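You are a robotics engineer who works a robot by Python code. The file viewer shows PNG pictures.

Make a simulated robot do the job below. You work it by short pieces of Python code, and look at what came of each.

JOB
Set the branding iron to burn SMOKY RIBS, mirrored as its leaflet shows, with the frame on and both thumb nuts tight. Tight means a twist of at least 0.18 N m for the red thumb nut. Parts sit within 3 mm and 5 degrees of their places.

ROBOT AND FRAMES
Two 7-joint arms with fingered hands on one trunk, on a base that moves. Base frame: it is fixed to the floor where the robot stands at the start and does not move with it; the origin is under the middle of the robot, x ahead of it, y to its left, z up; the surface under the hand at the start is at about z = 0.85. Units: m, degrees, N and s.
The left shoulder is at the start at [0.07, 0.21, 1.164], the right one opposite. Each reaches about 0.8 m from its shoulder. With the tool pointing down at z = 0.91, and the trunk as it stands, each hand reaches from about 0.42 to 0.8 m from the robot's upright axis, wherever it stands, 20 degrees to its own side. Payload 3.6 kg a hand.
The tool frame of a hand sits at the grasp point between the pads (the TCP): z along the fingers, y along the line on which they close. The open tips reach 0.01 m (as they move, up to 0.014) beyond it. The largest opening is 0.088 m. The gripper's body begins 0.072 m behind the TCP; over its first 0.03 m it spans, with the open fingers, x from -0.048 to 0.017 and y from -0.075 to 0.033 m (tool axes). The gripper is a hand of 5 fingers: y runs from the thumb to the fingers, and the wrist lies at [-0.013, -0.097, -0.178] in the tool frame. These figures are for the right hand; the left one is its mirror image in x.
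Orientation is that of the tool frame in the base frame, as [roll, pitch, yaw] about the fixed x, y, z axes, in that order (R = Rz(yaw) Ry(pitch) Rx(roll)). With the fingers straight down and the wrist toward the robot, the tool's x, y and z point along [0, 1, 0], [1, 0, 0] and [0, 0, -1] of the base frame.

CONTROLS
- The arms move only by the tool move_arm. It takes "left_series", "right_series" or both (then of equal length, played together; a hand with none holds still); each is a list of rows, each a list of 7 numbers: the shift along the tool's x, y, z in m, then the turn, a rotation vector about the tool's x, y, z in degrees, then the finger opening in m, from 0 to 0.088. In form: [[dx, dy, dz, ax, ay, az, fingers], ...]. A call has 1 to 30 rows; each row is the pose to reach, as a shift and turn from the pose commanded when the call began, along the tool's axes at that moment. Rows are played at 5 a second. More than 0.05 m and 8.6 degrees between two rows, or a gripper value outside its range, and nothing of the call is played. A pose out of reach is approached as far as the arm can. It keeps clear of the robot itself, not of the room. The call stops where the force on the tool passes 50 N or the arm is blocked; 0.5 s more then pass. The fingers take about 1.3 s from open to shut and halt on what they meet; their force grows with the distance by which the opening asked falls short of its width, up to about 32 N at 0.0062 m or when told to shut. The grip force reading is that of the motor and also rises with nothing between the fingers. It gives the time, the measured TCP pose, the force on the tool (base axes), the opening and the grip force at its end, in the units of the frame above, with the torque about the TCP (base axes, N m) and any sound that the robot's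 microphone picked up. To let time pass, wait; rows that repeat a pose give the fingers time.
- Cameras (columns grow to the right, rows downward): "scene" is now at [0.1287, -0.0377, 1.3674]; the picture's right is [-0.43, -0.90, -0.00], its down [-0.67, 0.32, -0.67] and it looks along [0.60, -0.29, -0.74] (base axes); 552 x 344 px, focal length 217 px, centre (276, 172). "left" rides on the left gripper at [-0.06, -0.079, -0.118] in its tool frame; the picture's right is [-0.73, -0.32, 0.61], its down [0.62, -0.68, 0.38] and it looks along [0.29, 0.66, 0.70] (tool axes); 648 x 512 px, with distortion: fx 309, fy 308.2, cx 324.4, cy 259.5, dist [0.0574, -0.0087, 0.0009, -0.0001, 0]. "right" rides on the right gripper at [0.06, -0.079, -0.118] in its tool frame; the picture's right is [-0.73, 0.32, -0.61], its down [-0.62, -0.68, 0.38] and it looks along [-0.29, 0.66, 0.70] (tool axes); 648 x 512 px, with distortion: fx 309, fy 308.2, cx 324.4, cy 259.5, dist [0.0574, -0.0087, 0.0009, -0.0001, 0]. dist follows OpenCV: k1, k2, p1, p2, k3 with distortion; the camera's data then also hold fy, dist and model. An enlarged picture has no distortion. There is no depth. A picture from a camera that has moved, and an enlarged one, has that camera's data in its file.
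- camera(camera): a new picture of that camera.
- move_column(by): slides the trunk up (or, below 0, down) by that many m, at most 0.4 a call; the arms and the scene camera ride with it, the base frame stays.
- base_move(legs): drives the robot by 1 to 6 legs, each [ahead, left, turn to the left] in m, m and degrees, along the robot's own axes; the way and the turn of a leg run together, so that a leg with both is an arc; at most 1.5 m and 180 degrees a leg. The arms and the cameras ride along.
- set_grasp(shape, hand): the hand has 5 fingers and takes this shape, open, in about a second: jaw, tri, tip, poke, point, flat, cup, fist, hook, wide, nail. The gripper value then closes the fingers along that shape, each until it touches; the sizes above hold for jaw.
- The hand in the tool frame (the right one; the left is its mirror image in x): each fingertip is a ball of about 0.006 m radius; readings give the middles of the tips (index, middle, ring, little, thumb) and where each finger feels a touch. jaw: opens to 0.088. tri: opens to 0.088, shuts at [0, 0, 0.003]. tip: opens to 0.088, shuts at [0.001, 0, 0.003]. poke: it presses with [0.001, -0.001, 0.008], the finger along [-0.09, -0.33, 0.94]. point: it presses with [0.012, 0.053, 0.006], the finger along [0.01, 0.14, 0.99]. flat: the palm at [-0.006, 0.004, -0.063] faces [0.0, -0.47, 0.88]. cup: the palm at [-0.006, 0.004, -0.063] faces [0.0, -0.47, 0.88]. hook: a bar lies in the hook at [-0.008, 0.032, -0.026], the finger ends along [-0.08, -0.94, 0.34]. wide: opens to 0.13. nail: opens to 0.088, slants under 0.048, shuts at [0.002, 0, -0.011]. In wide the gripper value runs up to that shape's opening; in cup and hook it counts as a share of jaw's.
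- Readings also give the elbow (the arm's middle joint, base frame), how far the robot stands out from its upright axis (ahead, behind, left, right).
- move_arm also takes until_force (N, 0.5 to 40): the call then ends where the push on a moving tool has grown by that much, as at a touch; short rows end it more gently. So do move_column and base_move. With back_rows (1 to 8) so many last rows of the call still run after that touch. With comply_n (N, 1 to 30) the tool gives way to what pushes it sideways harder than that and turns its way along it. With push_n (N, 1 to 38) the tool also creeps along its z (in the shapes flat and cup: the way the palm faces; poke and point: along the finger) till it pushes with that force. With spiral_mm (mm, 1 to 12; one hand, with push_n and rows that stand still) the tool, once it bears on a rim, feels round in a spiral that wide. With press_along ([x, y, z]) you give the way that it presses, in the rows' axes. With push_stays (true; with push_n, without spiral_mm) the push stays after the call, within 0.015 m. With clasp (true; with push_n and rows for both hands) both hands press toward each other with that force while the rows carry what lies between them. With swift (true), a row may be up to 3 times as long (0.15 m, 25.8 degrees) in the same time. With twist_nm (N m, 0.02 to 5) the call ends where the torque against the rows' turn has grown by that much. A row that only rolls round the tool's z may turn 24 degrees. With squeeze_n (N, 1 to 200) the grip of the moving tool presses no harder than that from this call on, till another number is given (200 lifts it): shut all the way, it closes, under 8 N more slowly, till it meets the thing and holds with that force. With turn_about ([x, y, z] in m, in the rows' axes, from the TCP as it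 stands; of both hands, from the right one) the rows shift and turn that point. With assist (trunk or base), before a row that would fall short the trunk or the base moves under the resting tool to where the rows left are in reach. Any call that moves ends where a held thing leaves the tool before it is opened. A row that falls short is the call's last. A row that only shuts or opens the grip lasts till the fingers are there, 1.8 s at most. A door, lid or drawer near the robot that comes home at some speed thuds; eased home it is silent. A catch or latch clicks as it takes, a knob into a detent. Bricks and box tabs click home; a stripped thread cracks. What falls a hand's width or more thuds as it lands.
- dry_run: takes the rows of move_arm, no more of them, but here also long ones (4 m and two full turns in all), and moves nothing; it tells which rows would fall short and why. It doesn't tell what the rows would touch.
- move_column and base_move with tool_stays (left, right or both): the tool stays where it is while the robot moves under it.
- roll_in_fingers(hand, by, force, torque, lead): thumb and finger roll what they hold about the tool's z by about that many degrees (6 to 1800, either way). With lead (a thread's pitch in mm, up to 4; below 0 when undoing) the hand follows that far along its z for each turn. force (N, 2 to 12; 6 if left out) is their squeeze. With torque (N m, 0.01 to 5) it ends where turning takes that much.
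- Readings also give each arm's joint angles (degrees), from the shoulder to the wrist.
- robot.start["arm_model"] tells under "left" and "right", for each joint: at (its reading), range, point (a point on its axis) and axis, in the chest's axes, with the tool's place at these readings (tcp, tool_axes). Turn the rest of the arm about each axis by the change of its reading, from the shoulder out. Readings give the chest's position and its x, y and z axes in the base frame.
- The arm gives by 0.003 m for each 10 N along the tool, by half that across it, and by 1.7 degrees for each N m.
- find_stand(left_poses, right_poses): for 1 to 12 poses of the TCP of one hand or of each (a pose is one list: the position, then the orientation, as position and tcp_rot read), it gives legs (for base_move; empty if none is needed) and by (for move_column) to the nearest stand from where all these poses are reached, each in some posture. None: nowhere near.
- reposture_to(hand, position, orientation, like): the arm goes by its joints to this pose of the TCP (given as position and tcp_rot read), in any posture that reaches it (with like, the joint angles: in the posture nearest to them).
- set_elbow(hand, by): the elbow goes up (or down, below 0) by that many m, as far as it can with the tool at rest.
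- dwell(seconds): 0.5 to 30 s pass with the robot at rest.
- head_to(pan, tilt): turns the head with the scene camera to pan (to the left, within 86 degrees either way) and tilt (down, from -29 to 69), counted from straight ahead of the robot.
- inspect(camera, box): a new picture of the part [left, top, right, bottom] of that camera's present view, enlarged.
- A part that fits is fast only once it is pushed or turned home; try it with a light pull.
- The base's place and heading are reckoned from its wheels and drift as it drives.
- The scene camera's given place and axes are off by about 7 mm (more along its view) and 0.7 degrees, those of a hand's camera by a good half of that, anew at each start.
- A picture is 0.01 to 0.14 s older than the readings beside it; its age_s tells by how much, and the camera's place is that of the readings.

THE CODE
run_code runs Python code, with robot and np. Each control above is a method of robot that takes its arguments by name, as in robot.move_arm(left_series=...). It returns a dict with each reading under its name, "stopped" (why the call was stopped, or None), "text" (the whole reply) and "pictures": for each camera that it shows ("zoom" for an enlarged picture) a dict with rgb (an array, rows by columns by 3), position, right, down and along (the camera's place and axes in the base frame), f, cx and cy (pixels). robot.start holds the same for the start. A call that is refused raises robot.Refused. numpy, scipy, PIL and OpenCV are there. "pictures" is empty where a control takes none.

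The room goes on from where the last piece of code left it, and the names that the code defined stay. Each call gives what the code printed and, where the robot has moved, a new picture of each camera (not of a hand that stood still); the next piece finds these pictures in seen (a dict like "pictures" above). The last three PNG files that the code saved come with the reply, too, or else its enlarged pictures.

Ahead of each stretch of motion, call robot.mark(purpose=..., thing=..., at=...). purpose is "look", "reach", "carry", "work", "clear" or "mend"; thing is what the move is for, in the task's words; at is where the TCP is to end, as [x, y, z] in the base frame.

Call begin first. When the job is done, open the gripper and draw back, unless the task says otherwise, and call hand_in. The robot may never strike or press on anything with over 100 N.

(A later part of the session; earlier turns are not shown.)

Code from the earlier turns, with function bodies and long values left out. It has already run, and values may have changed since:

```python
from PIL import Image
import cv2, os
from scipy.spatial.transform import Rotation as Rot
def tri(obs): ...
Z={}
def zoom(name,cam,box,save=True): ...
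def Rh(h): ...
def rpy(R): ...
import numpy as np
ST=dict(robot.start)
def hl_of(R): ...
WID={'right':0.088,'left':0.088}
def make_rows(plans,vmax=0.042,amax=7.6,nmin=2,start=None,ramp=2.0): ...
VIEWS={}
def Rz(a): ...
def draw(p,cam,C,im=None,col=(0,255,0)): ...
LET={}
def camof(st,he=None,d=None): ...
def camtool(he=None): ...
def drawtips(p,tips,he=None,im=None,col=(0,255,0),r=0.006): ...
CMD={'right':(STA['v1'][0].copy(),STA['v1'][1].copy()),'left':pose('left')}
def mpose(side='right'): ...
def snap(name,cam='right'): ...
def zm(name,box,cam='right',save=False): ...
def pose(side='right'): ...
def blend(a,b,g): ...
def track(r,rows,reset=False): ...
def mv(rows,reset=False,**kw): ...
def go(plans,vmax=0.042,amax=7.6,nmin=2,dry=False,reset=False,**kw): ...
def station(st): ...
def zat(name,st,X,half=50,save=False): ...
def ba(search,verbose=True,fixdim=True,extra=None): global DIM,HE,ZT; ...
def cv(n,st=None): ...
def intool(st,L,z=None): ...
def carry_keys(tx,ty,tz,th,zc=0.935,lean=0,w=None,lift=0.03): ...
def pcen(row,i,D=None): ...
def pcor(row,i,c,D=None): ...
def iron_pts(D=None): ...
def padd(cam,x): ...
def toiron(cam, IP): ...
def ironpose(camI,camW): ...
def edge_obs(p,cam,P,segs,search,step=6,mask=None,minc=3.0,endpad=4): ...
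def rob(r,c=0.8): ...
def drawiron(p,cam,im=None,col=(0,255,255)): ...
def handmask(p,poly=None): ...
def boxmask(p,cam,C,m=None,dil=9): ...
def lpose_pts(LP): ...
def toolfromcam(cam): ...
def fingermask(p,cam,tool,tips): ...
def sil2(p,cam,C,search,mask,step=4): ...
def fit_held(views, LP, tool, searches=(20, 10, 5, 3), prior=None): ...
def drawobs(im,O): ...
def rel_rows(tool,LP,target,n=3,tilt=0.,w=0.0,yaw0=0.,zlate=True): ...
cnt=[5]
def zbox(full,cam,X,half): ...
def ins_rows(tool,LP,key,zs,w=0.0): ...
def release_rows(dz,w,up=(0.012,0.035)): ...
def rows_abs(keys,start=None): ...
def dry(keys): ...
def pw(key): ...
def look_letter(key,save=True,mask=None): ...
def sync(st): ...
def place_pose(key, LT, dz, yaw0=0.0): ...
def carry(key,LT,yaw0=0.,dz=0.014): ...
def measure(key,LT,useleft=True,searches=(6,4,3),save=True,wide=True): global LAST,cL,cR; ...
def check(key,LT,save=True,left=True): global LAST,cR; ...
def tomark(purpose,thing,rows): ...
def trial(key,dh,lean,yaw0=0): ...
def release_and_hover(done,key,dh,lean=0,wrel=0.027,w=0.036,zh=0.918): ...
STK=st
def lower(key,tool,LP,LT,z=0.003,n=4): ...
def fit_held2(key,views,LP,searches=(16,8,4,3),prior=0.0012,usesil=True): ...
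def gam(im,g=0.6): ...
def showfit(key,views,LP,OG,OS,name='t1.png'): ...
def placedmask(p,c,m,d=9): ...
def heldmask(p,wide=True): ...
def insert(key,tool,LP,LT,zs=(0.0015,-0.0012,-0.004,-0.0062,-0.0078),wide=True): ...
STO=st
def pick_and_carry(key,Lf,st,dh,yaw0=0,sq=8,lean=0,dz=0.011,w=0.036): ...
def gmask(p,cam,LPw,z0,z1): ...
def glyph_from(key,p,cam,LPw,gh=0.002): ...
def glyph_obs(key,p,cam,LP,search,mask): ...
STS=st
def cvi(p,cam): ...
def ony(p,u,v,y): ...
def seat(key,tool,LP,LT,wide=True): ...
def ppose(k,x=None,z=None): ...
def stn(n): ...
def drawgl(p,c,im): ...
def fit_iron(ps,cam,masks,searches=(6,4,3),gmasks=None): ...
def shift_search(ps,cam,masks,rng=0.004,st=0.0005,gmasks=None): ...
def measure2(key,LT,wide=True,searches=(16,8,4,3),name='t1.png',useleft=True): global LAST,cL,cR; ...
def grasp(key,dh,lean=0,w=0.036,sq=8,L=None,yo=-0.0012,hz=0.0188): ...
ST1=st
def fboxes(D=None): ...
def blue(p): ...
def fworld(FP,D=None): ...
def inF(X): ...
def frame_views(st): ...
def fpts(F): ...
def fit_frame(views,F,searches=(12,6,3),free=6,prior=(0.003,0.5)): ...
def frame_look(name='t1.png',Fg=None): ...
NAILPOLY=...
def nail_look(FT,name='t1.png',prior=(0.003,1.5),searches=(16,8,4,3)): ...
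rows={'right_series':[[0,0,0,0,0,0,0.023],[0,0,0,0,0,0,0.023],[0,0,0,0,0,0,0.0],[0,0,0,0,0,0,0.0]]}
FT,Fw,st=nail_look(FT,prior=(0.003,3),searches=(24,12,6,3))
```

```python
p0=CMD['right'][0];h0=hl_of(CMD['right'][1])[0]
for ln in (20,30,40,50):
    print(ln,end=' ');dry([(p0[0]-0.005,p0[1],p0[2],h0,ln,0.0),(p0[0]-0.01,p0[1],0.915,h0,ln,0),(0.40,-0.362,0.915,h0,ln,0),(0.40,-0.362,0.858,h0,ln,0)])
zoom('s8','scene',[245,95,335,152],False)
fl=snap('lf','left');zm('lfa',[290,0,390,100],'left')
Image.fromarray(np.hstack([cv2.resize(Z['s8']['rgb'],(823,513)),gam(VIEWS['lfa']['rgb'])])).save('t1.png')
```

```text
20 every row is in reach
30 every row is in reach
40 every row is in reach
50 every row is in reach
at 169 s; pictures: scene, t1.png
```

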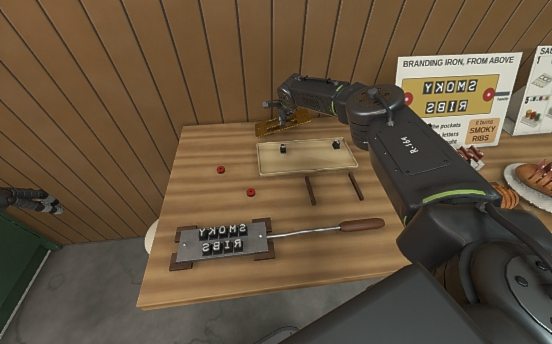

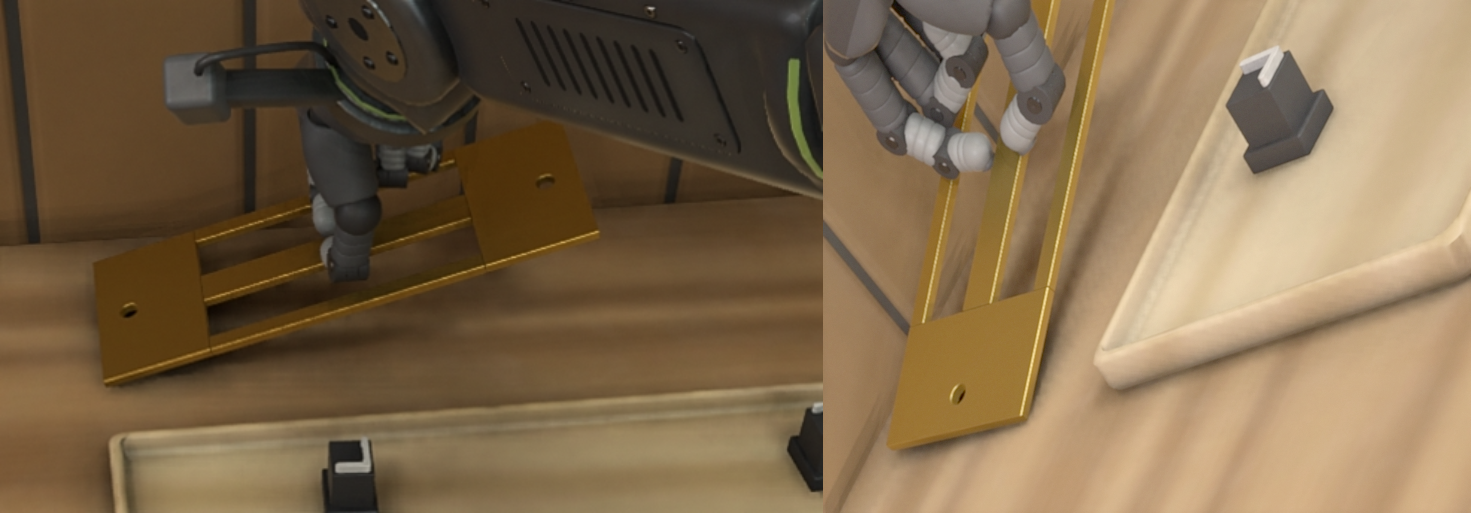

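```python
def lean_rows(a,n,piv=(-0.001,-0.002,-0.005),up=0.0):
    rows=[];piv=np.array(piv);R0=CMD['right'][1]
    for k in range(1,n+1):
        s=k/n;s=s*s*(3-2*s);R=Rot.from_euler('y',a*s,degrees=True).as_matrix()
        rows.append([*map(float,piv-R@piv+R0.T@[0,0,up*s]),0.,float(a*s),0.,0.0])
    return {'right_series':rows}
rows=lean_rows(28,9);tomark('carry','frame',rows);r=mv(rows)
print(ST['right_fingertips'])
R28=Rot.from_euler('y',-28,degrees=True).as_matrix();piv=np.array([-0.001,-0.002,-0.005])
def nail_look(FT,name='t1.png',prior=(0.003,3),searches=(24,12,6,3),angs=(0,)):
    cnt[0]+=1;st='w%d'%cnt[0];full=station(st);a=zm(st+'m',[255,245,415,395]);vs=[zm(st+'f1',[20,130,320,370]),zm(st+'f2',[170,270,470,510])];ct=camtool();best=None
    for an in angs:
        R=Rot.from_euler('y',an,degrees=True).as_matrix()
        Fx,OB=fit_frame([(p,ct,handmask(p,NAILPOLY)) for p in vs],(piv+R@(FT[0]-piv),R@FT[1]),searches=searches,prior=prior);n=sum(len(o[2]) for o in OB)
        if best is None or n>best[0]: best=(n,Fx,OB)
    n,FT,OB=best
    tool=toolfromcam(camof(st));Fw=(tool[0]+tool[1]@FT[0],tool[1]@FT[1])
    print('  frame in tool mm',np.round(FT[0]*1000,2),'world',Fw[0],np.round(rpy(Fw[1]),2))
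    Image.fromarray(np.vstack([np.hstack([gam(a['rgb']),draw(a,ct,fpts(FT),gam(a['rgb']))]),np.hstack([drawobs(draw(p,c,fpts(FT)),O) for p,c,O in OB])])).save(name)
    return FT,Fw,st
FT,Fw,st=nail_look(FT,angs=(-28,-20))
def side_look(name='t2.png',lbox=(290,0,390,100),sbox=(245,95,335,152)):
    zoom('s8','scene',list(sbox),False);snap('lf','left');zm('lfa',list(lbox),'left')
    Image.fromarray(np.hstack([cv2.resize(Z['s8']['rgb'],(823,513)),gam(VIEWS['lfa']['rgb'])])).save(name)
side_look()
```

```text
right meas-pred mm [ 0.6 -1.8  1. ] deg [-13.25   4.61   0.04]
 t 171.1 stop: stopped in row 7 (right hand): the held thing left the tool; the commanded pose is now the measured one | pos [0.7282, -0.3506, 0.8839] [-179.5, -13.9, 71.6] F [0.1, -0.4, 0.2] M [0.0, 0.01, 0.03] w 0.0002 gf 5.9 q [83.0, 36.4, -101.7, 41.9, 92.4, -36.5, 31.5]
   ['stopped in row 7 (right hand): the held thing left the tool; the commanded pose is now the measured one']
[[0.0029, 0.0043, -0.0103], [-0.0076, -0.0038, -0.0392], [-0.0203, -0.0071, -0.0469], [-0.03, -0.0074, -0.0523], [0.0034, -0.0057, -0.0106]]
  frame fit n [189, 207] rms 0.98 sd [0.21 0.13 0.34] [0.25 0.21 0.08]
  frame fit n [355, 319] rms 0.81 sd [0.04 0.02 0.05] [0.07 0.05 0.02]
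  frame in tool mm [-10.9    6.35  26.92] world [ 0.7326 -0.3563  0.855 ] [ -0.15  -0.21 -17.24]
at 171 s; pictures: scene, right, t1.png, t2.png
```

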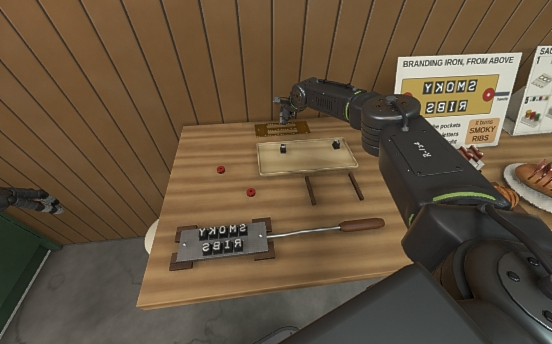

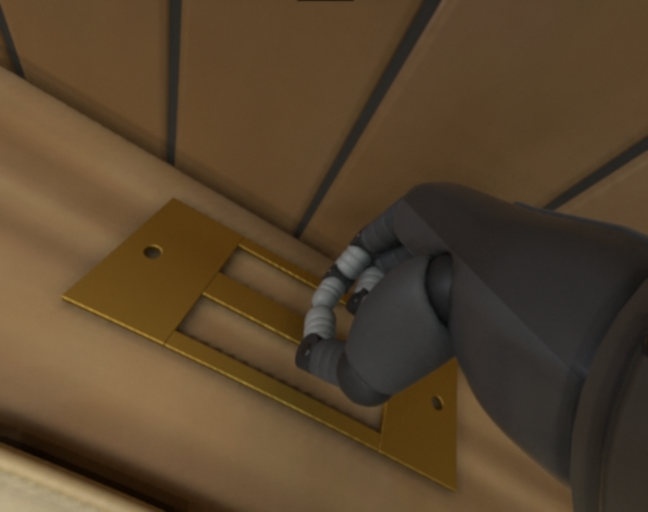

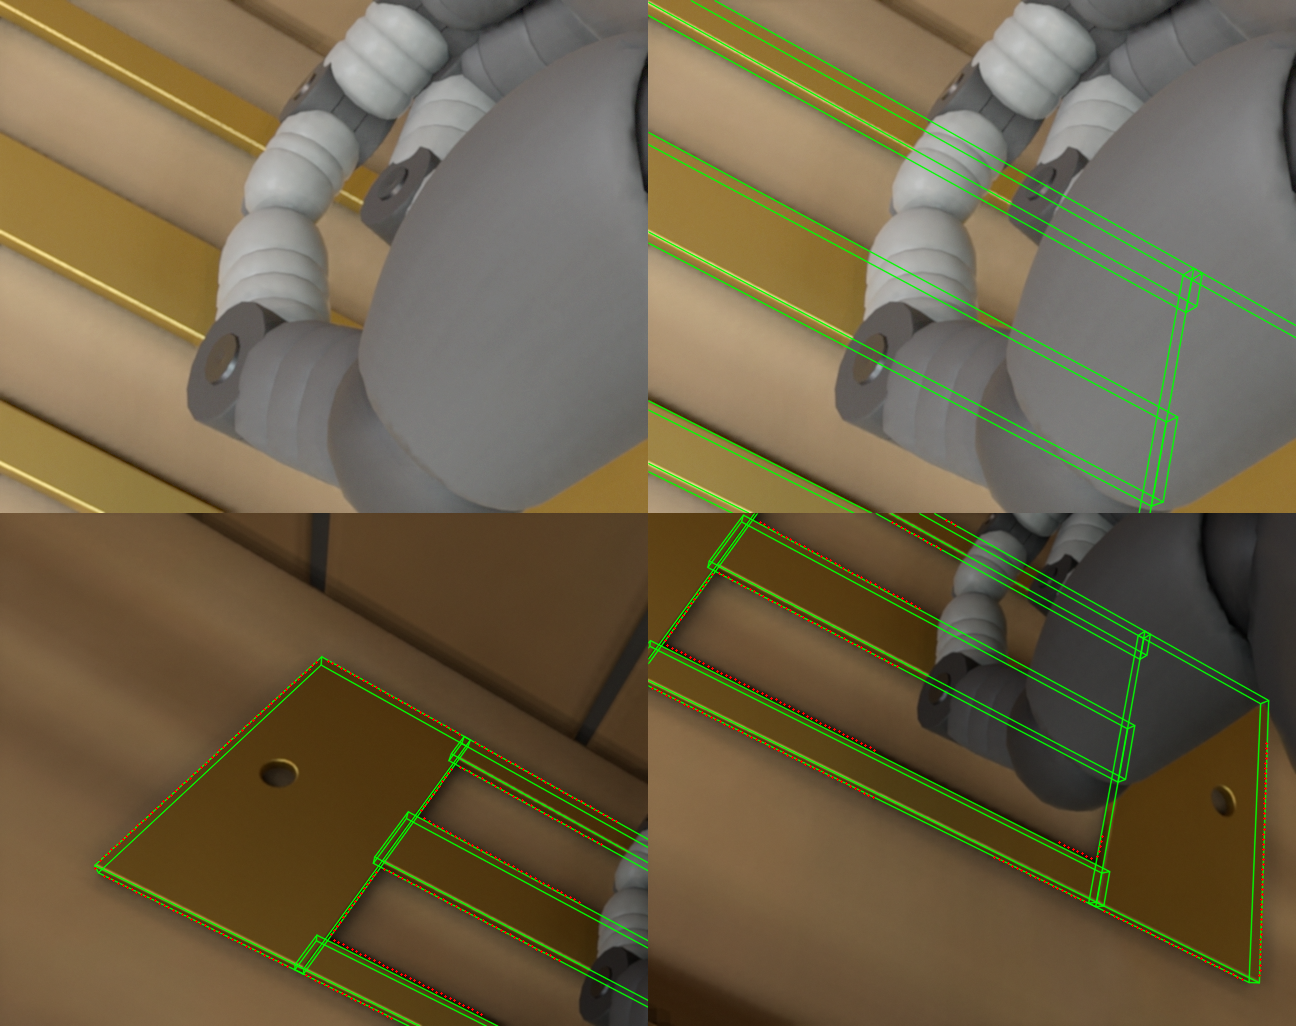

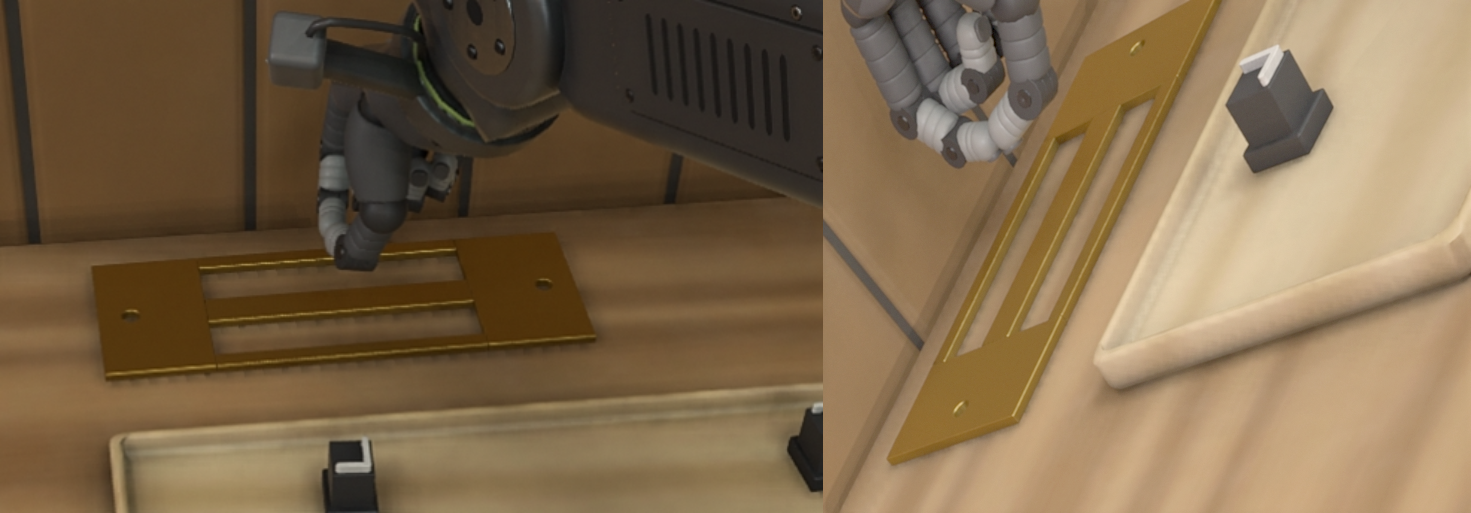

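```python
TY=-18.0
def T2(X): return Rz(TY).T@np.asarray(X)
c1=tri([(cv(ST1,ST1),316,210),(cv(STK+'m',STK),468,214),(cv(STS,STS),339,202)]);print('far-left corner',c1,T2(c1[0]))
c2=tri([(cv(ST1,ST1),199,339),(cv(STO,STO),164,256),(cv(STS,STS),191,96)]);print('near-left corner',c2,T2(c2[0]))
print('L',T2(np.r_[LET['L'][:2],0]),'frame',T2(Fw[0]))
n1=tri([(cv(ST1,ST1),66,131),(cv(STO,STO),286,174),(cv(STK,STK),257,122)]);n2=tri([(cv('v8','v8'),329,426),(cv(STO,STO),82,147),(cv('w8','w8'),82,73)])
print('nut1',n1,T2(n1[0]),'nut2',n2,T2(n2[0]))
FW=Fw;print(CMD['right'][0],hl_of(CMD['right'][1]))
tg=Rz(TY)@[0.717,0.05,0];print(tg)
dry([(0.729,-0.368,0.87,-17.2,0,0.02),(0.729,-0.368,0.845,-17.2,0,0.02),(0.729,-0.368,0.861,-17.2,-8,0.02),(0.755,-0.27,0.861,-17.2,-8,0.02),(0.745,-0.21,0.861,-17.2,-8,0.02),(tg[0],tg[1],0.861,-17.2,-8,0.02)])
```

```text
far-left corner (array([ 0.677 , -0.2319,  0.8632]), [0.0002930339978828627, 0.0011768705442101476, 0.0009661657584557762]) [ 0.7155 -0.0114  0.8632]
near-left corner (array([ 0.5411, -0.1868,  0.8618]), [0.0004978661917627803, 0.0006790083866660354, 0.00020267912490915338]) [ 0.5723 -0.0104  0.8618]
L [ 0.6766 -0.0971  0.    ] frame [ 0.8068 -0.1125  0.855 ]
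nut1 (array([ 0.6163, -0.0804,  0.8607]), [0.0007203768847890942, 0.0010755473584649839, 0.0003620787731414824]) [0.611  0.114  0.8607] nut2 (array([ 0.492 , -0.1376,  0.8645]), [5.465240079451145e-05, 0.00014836950756628731, 0.00013352520124829307]) [0.5105 0.0211 0.8645]
[ 0.7282 -0.3506  0.8839] (np.float64(-18.27988310557311), np.float64(13.900988181968819))
[ 0.6974 -0.174   0.    ]
right hand would fall short: row 4 (row 4: the arm is stretched; short by 0.021 m and 0.0 degrees; another posture of the arm reaches the last pose; with assist the robot looks for a place from which the rows are in reach)
at 171 s; pictures: scene
```

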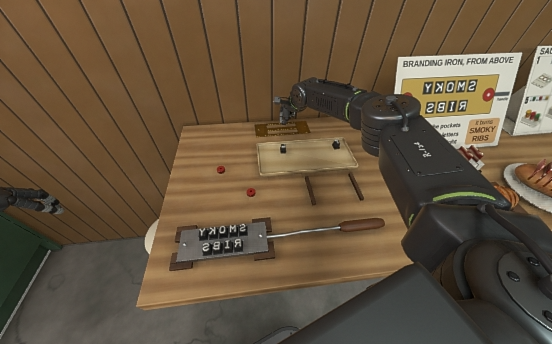

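```python
yaw=rpy(FW[1])[2];g=FW[0]+Rz(yaw)@[0,-0.012,0]-Rh(yaw)@[0.001,-0.001,0]
off=T2(g)-T2(FW[0]);print(g,off)
CP=[(0.778,-0.075),(0.767,-0.01),(0.752,0.038),(0.722,0.050)]
def W2(a,l): return Rz(TY)@np.array([a,l,0])
pts=[W2(a+off[0],l+off[1]) for a,l in CP]
r=dry([(g[0],g[1],0.866,yaw,0,0.02),(g[0],g[1],0.844,yaw,0,0.02),(g[0],g[1],0.861,yaw,-6,0.02)]+[(p[0],p[1],0.861,yaw,-6,0.02) for p in pts])
if 'every row' in r['text']:
    robot.mark(purpose='mend',thing='frame: grip its middle bar again',at=[float(g[0]),float(g[1]),0.845])
    WID['right']=0.002
    go([(0.65,g[0],g[1],0.874,yaw,0,0.023),(1,None,None,0.858,None,None,None)],vmax=0.015,amax=5)
    print(ST['right_fingertips'])
    p,R=CMD['right'];FT,Fw,st=nail_look((R.T@(FW[0]-p),R.T@FW[1]),prior=(0.003,0.3))
```

```text
[ 0.7297 -0.369   0.855 ] [ 0.0012 -0.013   0.    ]
every row is in reach
right meas-pred mm [-1.  -0.2  0.1] deg [-0.41  0.02 -0.06]
 t 172.8 stop: None | pos [0.7287, -0.3692, 0.8581] [179.9, 0.4, 72.7] F [0.1, 0.8, 0.5] M [-0.01, 0.01, -0.01] w 0.0232 gf 0.1 q [81.8, 29.1, -106.3, 32.6, 84.4, -39.2, 30.9]
[[0.002, 0.0183, -0.0108], [-0.0069, -0.0029, -0.0391], [-0.0203, -0.0071, -0.0469], [-0.03, -0.0074, -0.0523], [0.0016, -0.0187, -0.0121]]
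  frame fit n [484, 260] rms 0.67 sd [0.04 0.02 0.04] [0.06 0.04 0.02]
  frame in tool mm [12.56 -0.89  3.18] world [ 0.7317 -0.3568  0.8547] [ -0.05  -0.29 -17.25]
at 173 s; pictures: scene, right, t1.png
```

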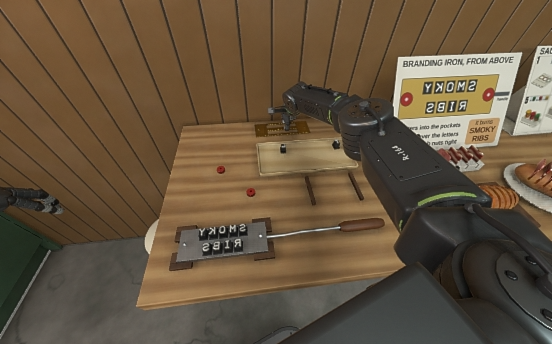

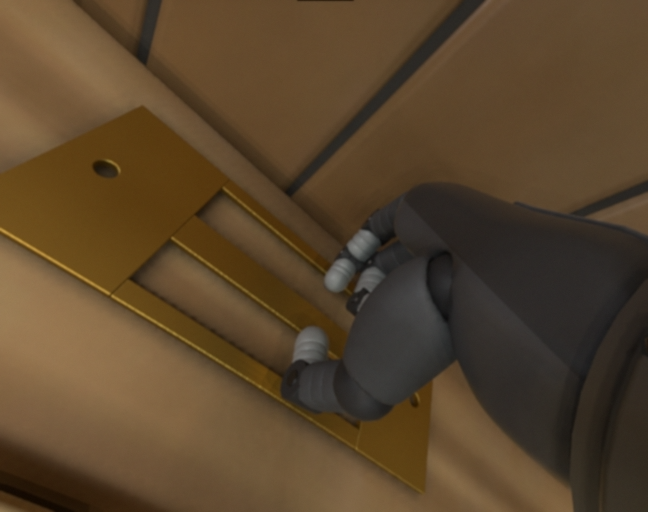

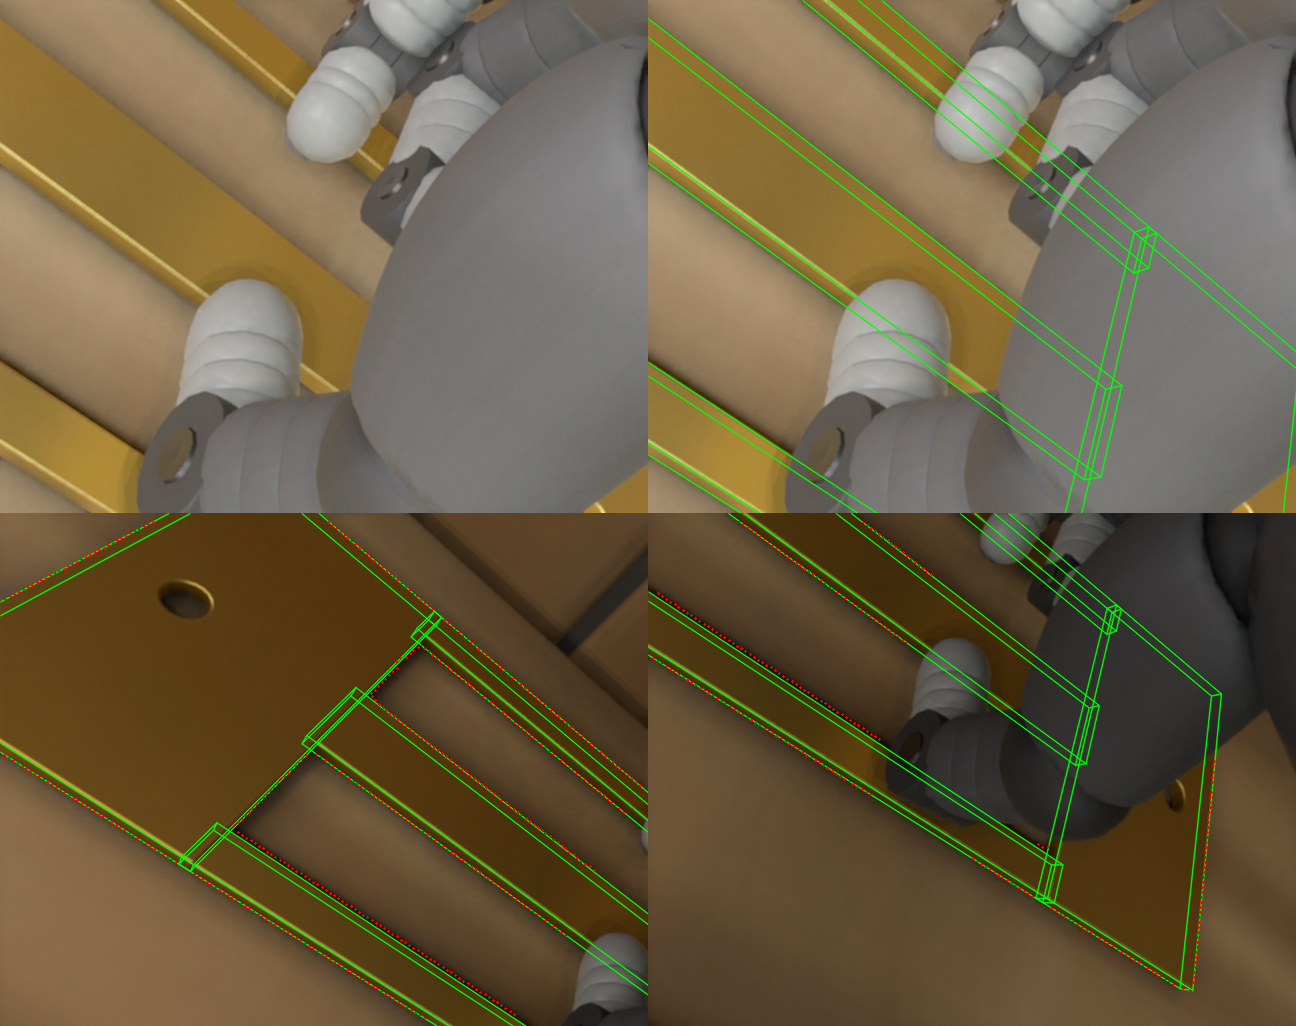

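```python
r=mv({'right_series':[[0,0,z,0,0,0,0.023] for z in (0.004,0.008,0.011,0.013,0.015,0.017)]},until_force=3)
r=mv({'right_series':[[0,0,0,0,0,0,0.023],[0,0,0,0,0,0,0.023],[0,0,0,0,0,0,0.0],[0,0,0,0,0,0,0.0]]},reset=True,push_n=3.5,squeeze_n=5)
print(ST['right_fingertips'])
if 0.006<ST['right_width']<0.017:
    rows=lean_rows(-6,6,up=0.0205);rows['right_series']=[[0,0,0,0,0,0,0.0]]*2+rows['right_series']
    tomark('carry','frame',rows);r=mv(rows,squeeze_n=12)
    print(ST['right_fingertips'])
    FT,Fw,st=nail_look((np.array([0.0126,-0.002,-0.007]),FT[1]));side_look()
```

```text
right meas-pred mm [-1.2  1.1  4.6] deg [-0.21  0.01 -0.03]
 t 174.7 stop: stopped in row 6 (right hand): the force on the tool changed by as much as was asked; the commanded pose now lies on the row's line, as far along as the tool got | pos [0.728, -0.3681, 0.8457] [179.9, 0.4, 72.7] F [-0.1, 0.3, 0.6] M [-0.01, 0.01, 0.0] w 0.0231 gf 0.0 q [80.0, 27.7, -105.1, 29.6, 84.9, -38.3, 29.1]
   ["stopped in row 6 (right hand): the force on the tool changed by as much as was asked; the commanded pose now lies on the row's line, as far along as the tool got", 'right_touch: [-, -, -, -, [-0.0001, -0.03, -0.0078]]']
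right meas-pred mm [-0.5 -0.3 -0.6] deg [-0.19 -0.09 -0.02]
 t 176.3 stop: None | pos [0.7275, -0.3684, 0.8451] [179.8, 0.4, 72.7] F [2.2, -1.6, 2.6] M [0.02, 0.0, -0.01] w 0.0126 gf 4.6 q [79.8, 27.5, -104.9, 29.1, 85.0, -38.2, 28.7]
   ['right_touch: [[0.0023, 0.0065, -0.0074], -, -, -, [0.0024, -0.0092, -0.0078]]']
[[0.0036, 0.0111, -0.0105], [-0.0071, -0.0027, -0.043], [-0.0217, -0.0061, -0.0485], [-0.0308, -0.0075, -0.0546], [0.0016, -0.0128, -0.013]]
right meas-pred mm [-0.5 -0.6 -1.2] deg [ 0.09  0.06 -0.02]
 t 179.1 stop: None | pos [0.7268, -0.3695, 0.8643] [180.0, 6.2, 72.7] F [-0.4, 0.0, -2.9] M [0.05, 0.01, 0.0] w 0.0092 gf 11.8 q [83.7, 28.0, -109.1, 34.3, 78.4, -42.6, 35.2]
   ['right_touch: [[-0.0009, 0.0057, -0.0056], -, -, -, [-0.0018, -0.0102, -0.0044]]']
[[0.0015, 0.0101, -0.0103], [-0.007, -0.0021, -0.0484], [-0.0212, -0.0026, -0.0548], [-0.0311, -0.003, -0.0593], [0.0025, -0.0147, -0.0108]]
  frame fit n [466, 261] rms 0.91 sd [0.05 0.03 0.04] [0.06 0.04 0.03]
  frame in tool mm [13.3  -2.13 -6.39] world [ 0.7291 -0.3553  0.8696] [ -8.84  -0.52 -18.02]
at 179 s; pictures: scene, right, t1.png, t2.png
```

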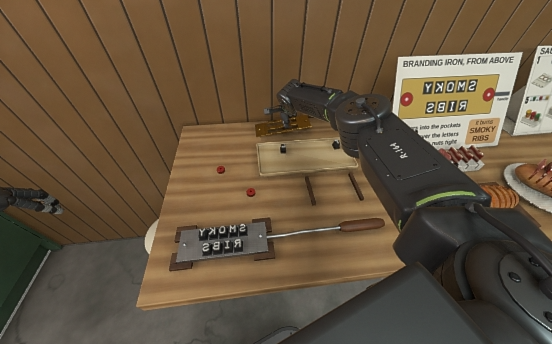

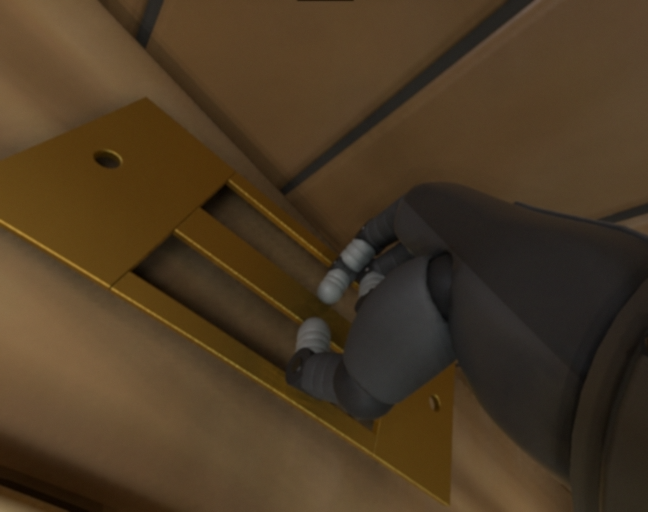

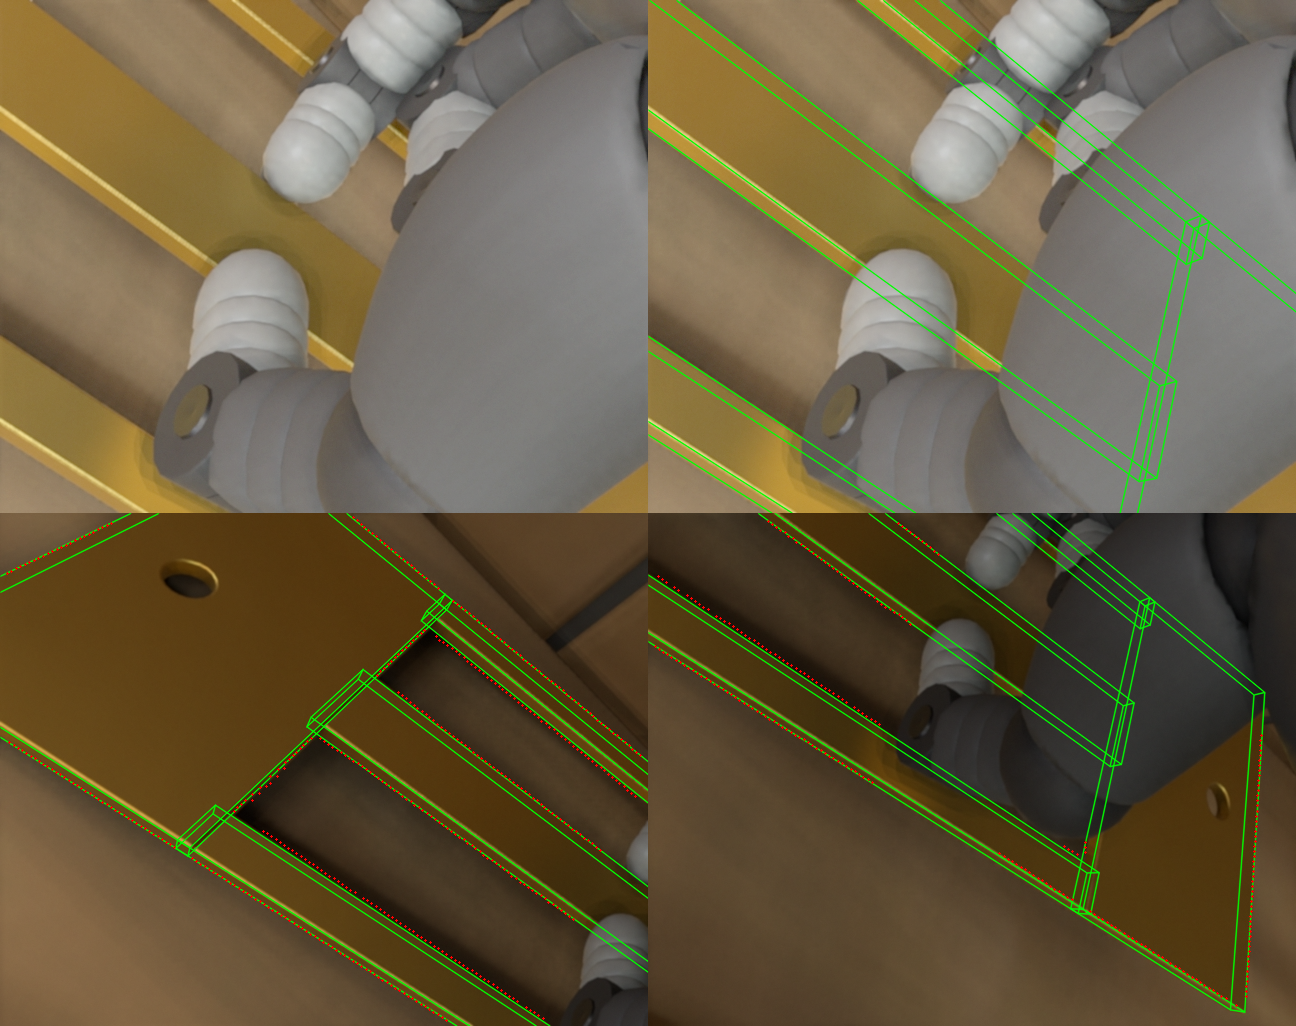

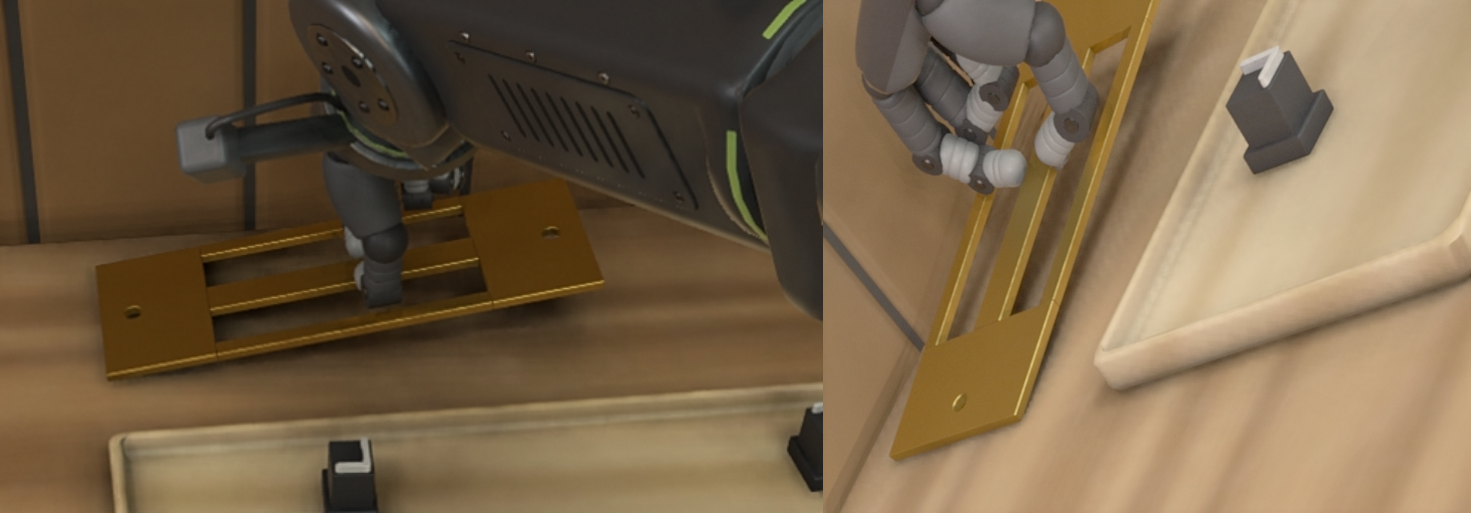

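```python
p0,R0=CMD['right'];off=T2(p0)-T2(Fw[0]);print(off)
def slide(cps,ts,vmax=0.016):
    keys=[]
    for (a,l),t in zip(cps,ts):
        p=W2(a+off[0],l+off[1]);keys.append((t,p[0],p[1],None,None,None,0.0))
    robot.mark(purpose='carry',thing='frame, onto the tray corner for a new grip',at=[float(p[0]),float(p[1]),float(CMD['right'][0][2])])
    rows=make_rows({'right':keys},vmax=vmax,ramp=3);d=robot.dry_run(**rows)
    if 'every row' not in d['text']: print(d['text']);return
    return mv(rows)
slide([(0.780,-0.07),(0.768,0.0),(0.765,0.025)],(0.36,0.83,1))
FT,Fw,st=nail_look(FT);print(T2(Fw[0]));side_look(lbox=(270,20,390,140),sbox=(215,100,315,162))
```

```text
[ 0.0024 -0.0139 -0.0047]
right meas-pred mm [ 0.6 -0.2 -0.3] deg [-0.06  0.02 -0.01]
 t 182.0 stop: None | pos [0.7338, -0.2267, 0.8646] [180.0, 6.3, 72.7] F [1.0, 0.6, -3.7] M [-0.01, 0.03, 0.01] w 0.009 gf 12.3 q [84.9, 16.3, -110.9, 39.9, 68.6, -50.5, 55.4]
   ['right_touch: [[-0.0009, 0.0063, -0.0051], -, -, -, [-0.0007, -0.0099, -0.0058]]']
  frame fit n [465, 268] rms 0.79 sd [0.04 0.04 0.07] [0.09 0.05 0.03]
  frame in tool mm [13.33 -2.58 -6.48] world [ 0.7352 -0.2122  0.8697] [ -8.38   0.08 -17.44]
[0.7648 0.0254 0.8697]
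at 182 s; pictures: scene, right, t1.png, t2.png
```

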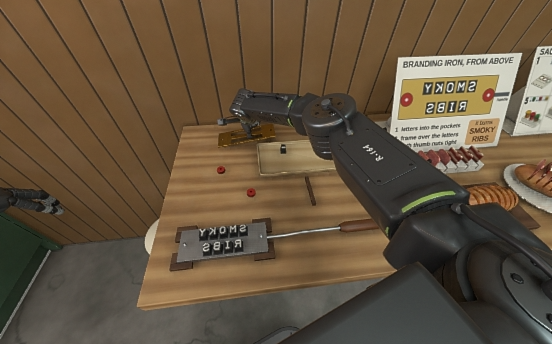

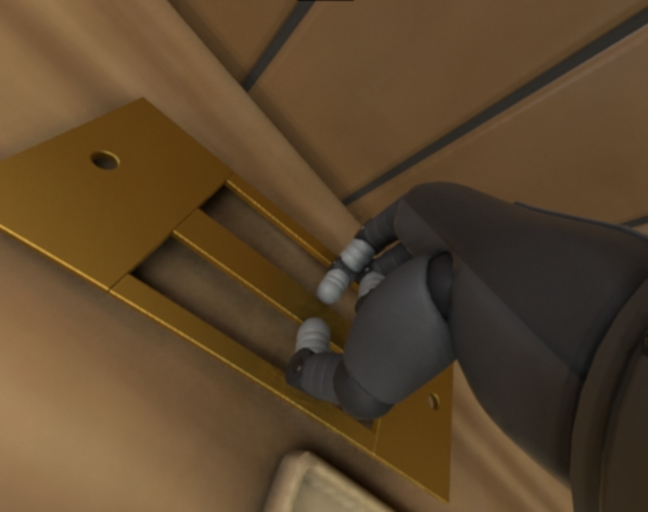

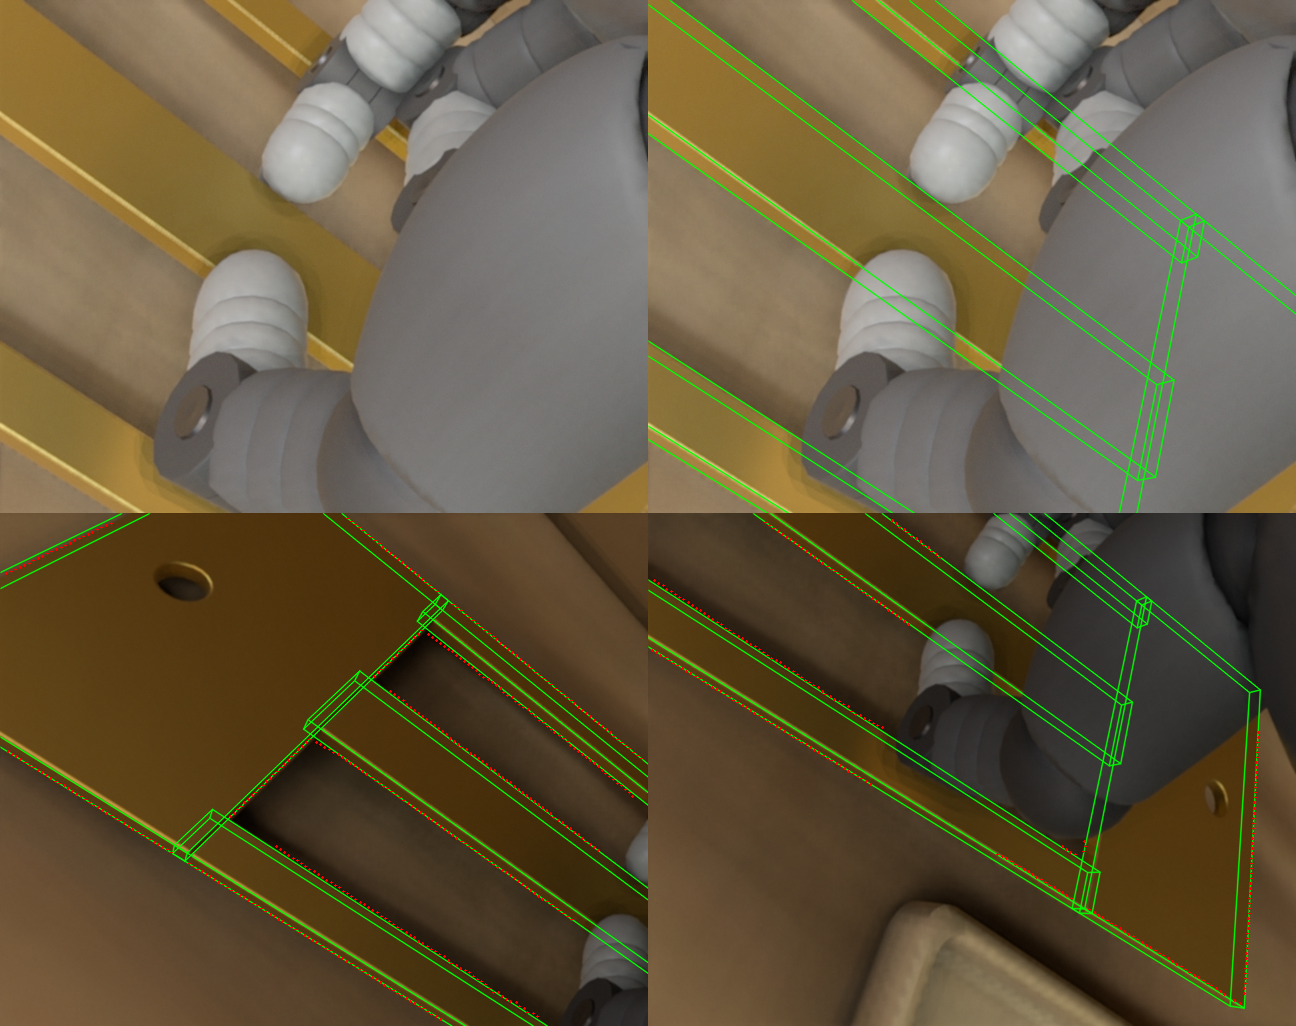

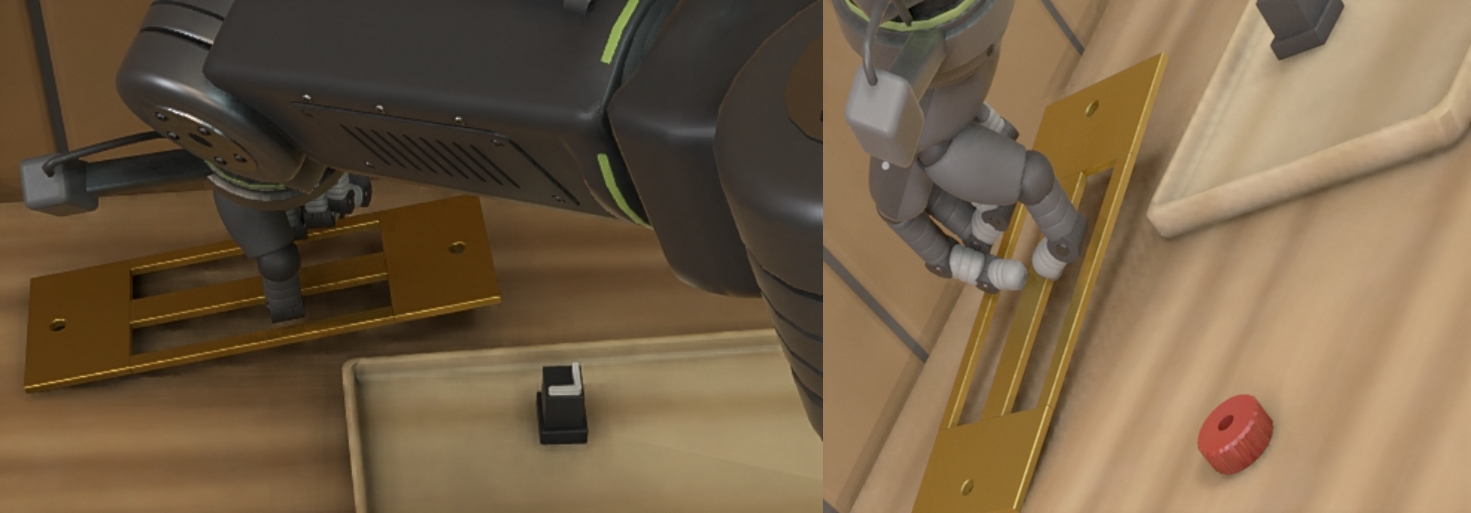

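```python
print({k:ST[k] for k in ST if k.startswith('right_') or k in('time_s',)})
snap('sc','scene'); snap('rr','right')
Image.fromarray(gam(VIEWS['rr']['rgb'])).save('t1.png')
side_look()
Image.fromarray(cv2.resize(VIEWS['sc']['rgb'],(1104,688))).save('t3.png')
```

```text
{'time_s': 182.0, 'right_position': [0.7338, -0.2267, 0.8646], 'right_tcp_rot': [180.0, 6.3, 72.7], 'right_ft_force': [1.0, 0.6, -3.7], 'right_moment': [-0.01, 0.03, 0.01], 'right_width': 0.009, 'right_finger_force': 12.3, 'right_shape': 'nail', 'right_fingertips': [[0.0028, 0.009, -0.0107], [-0.007, -0.0021, -0.0484], [-0.0212, -0.0026, -0.0548], [-0.0311, -0.003, -0.0593], [0.0025, -0.0147, -0.0108]], 'right_joint angles': [84.9, 16.3, -110.9, 39.9, 68.6, -50.5, 55.4], 'right_elbow': [0.3695, -0.2702, 1.1262], 'right_mean force': [1.02, -0.35, 2.31], 'right_touch': [[-0.0009, 0.0063, -0.0051], None, None, None, [-0.0007, -0.0099, -0.0058]]}
at 182 s; pictures: t1.png, t2.png, t3.png
```

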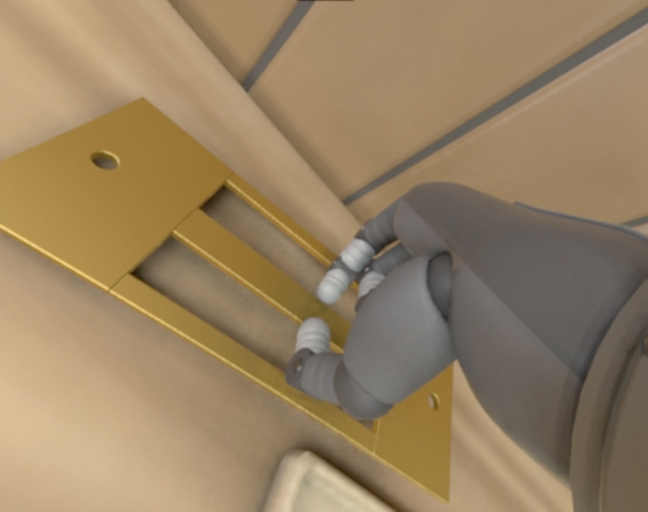

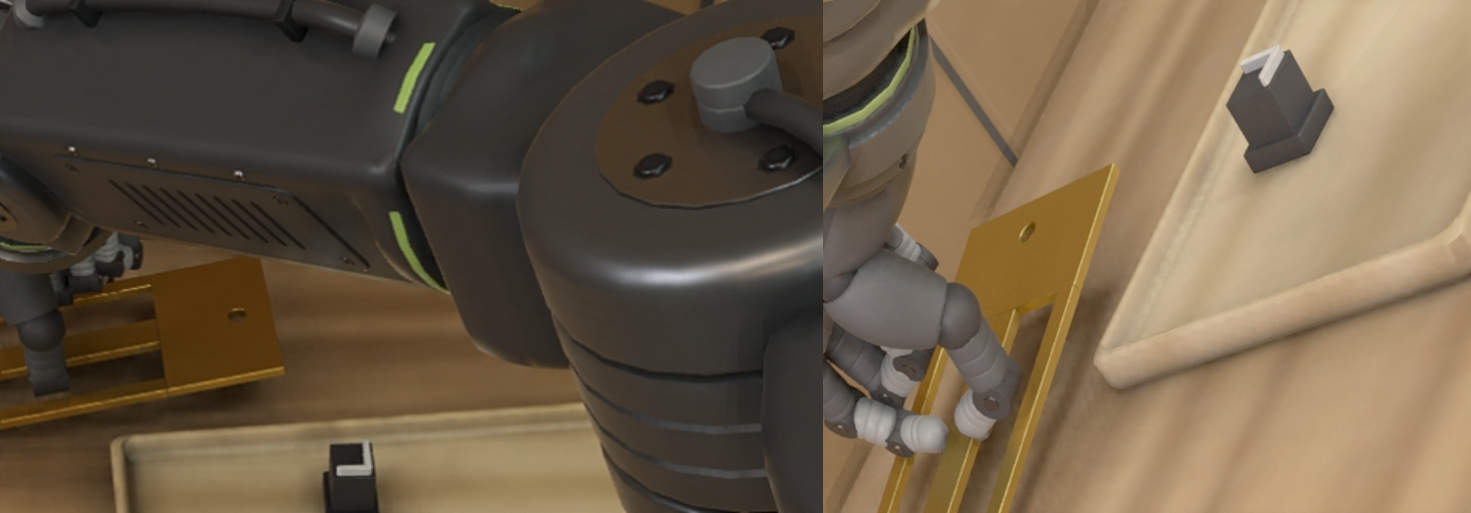

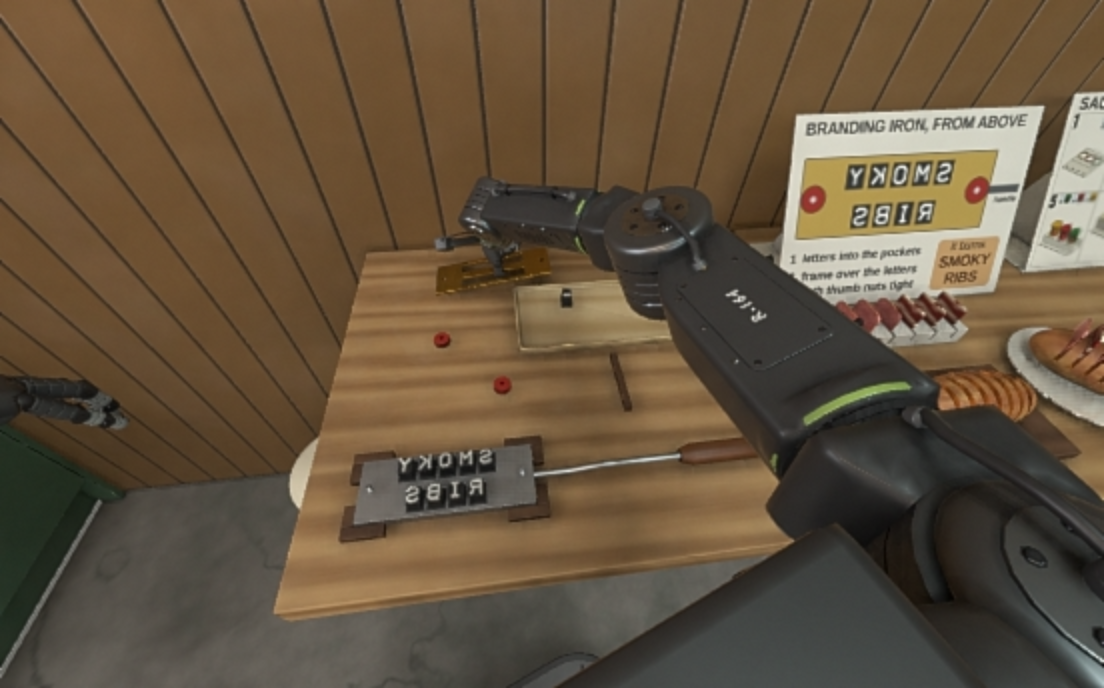

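```python
r=slide([(0.750,0.044),(0.722,0.050)],(0.45,1))
FT,Fw,st=nail_look(FT,angs=(0,-2,2))
print(T2(Fw[0]))
side_look()
```

```text
right meas-pred mm [-0.4  1.9  0.3] deg [ 0.03 -0.11  0.  ]
 t 183.9 stop: None | pos [0.6997, -0.1876, 0.8651] [179.9, 6.2, 72.7] F [0.4, 0.7, -3.1] M [0.01, 0.0, 0.01] w 0.009 gf 12.6 q [88.9, 19.6, -115.3, 57.5, 62.9, -55.0, 70.9]
   ['right_touch: [[-0.001, 0.0067, -0.0053], -, -, -, [0.0, -0.0103, -0.0048]]']
  frame fit n [460, 279] rms 0.62 sd [0.04 0.04 0.06] [0.07 0.05 0.02]
  frame fit n [460, 279] rms 0.62 sd [0.04 0.04 0.06] [0.07 0.05 0.02]
  frame fit n [460, 279] rms 0.62 sd [0.04 0.04 0.06] [0.07 0.05 0.02]
  frame in tool mm [13.73 -1.98 -6.32] world [ 0.7023 -0.1741  0.8697] [ -8.21  -0.15 -20.5 ]
[0.7217 0.0514 0.8697]
at 184 s; pictures: scene, right, t1.png, t2.png
```

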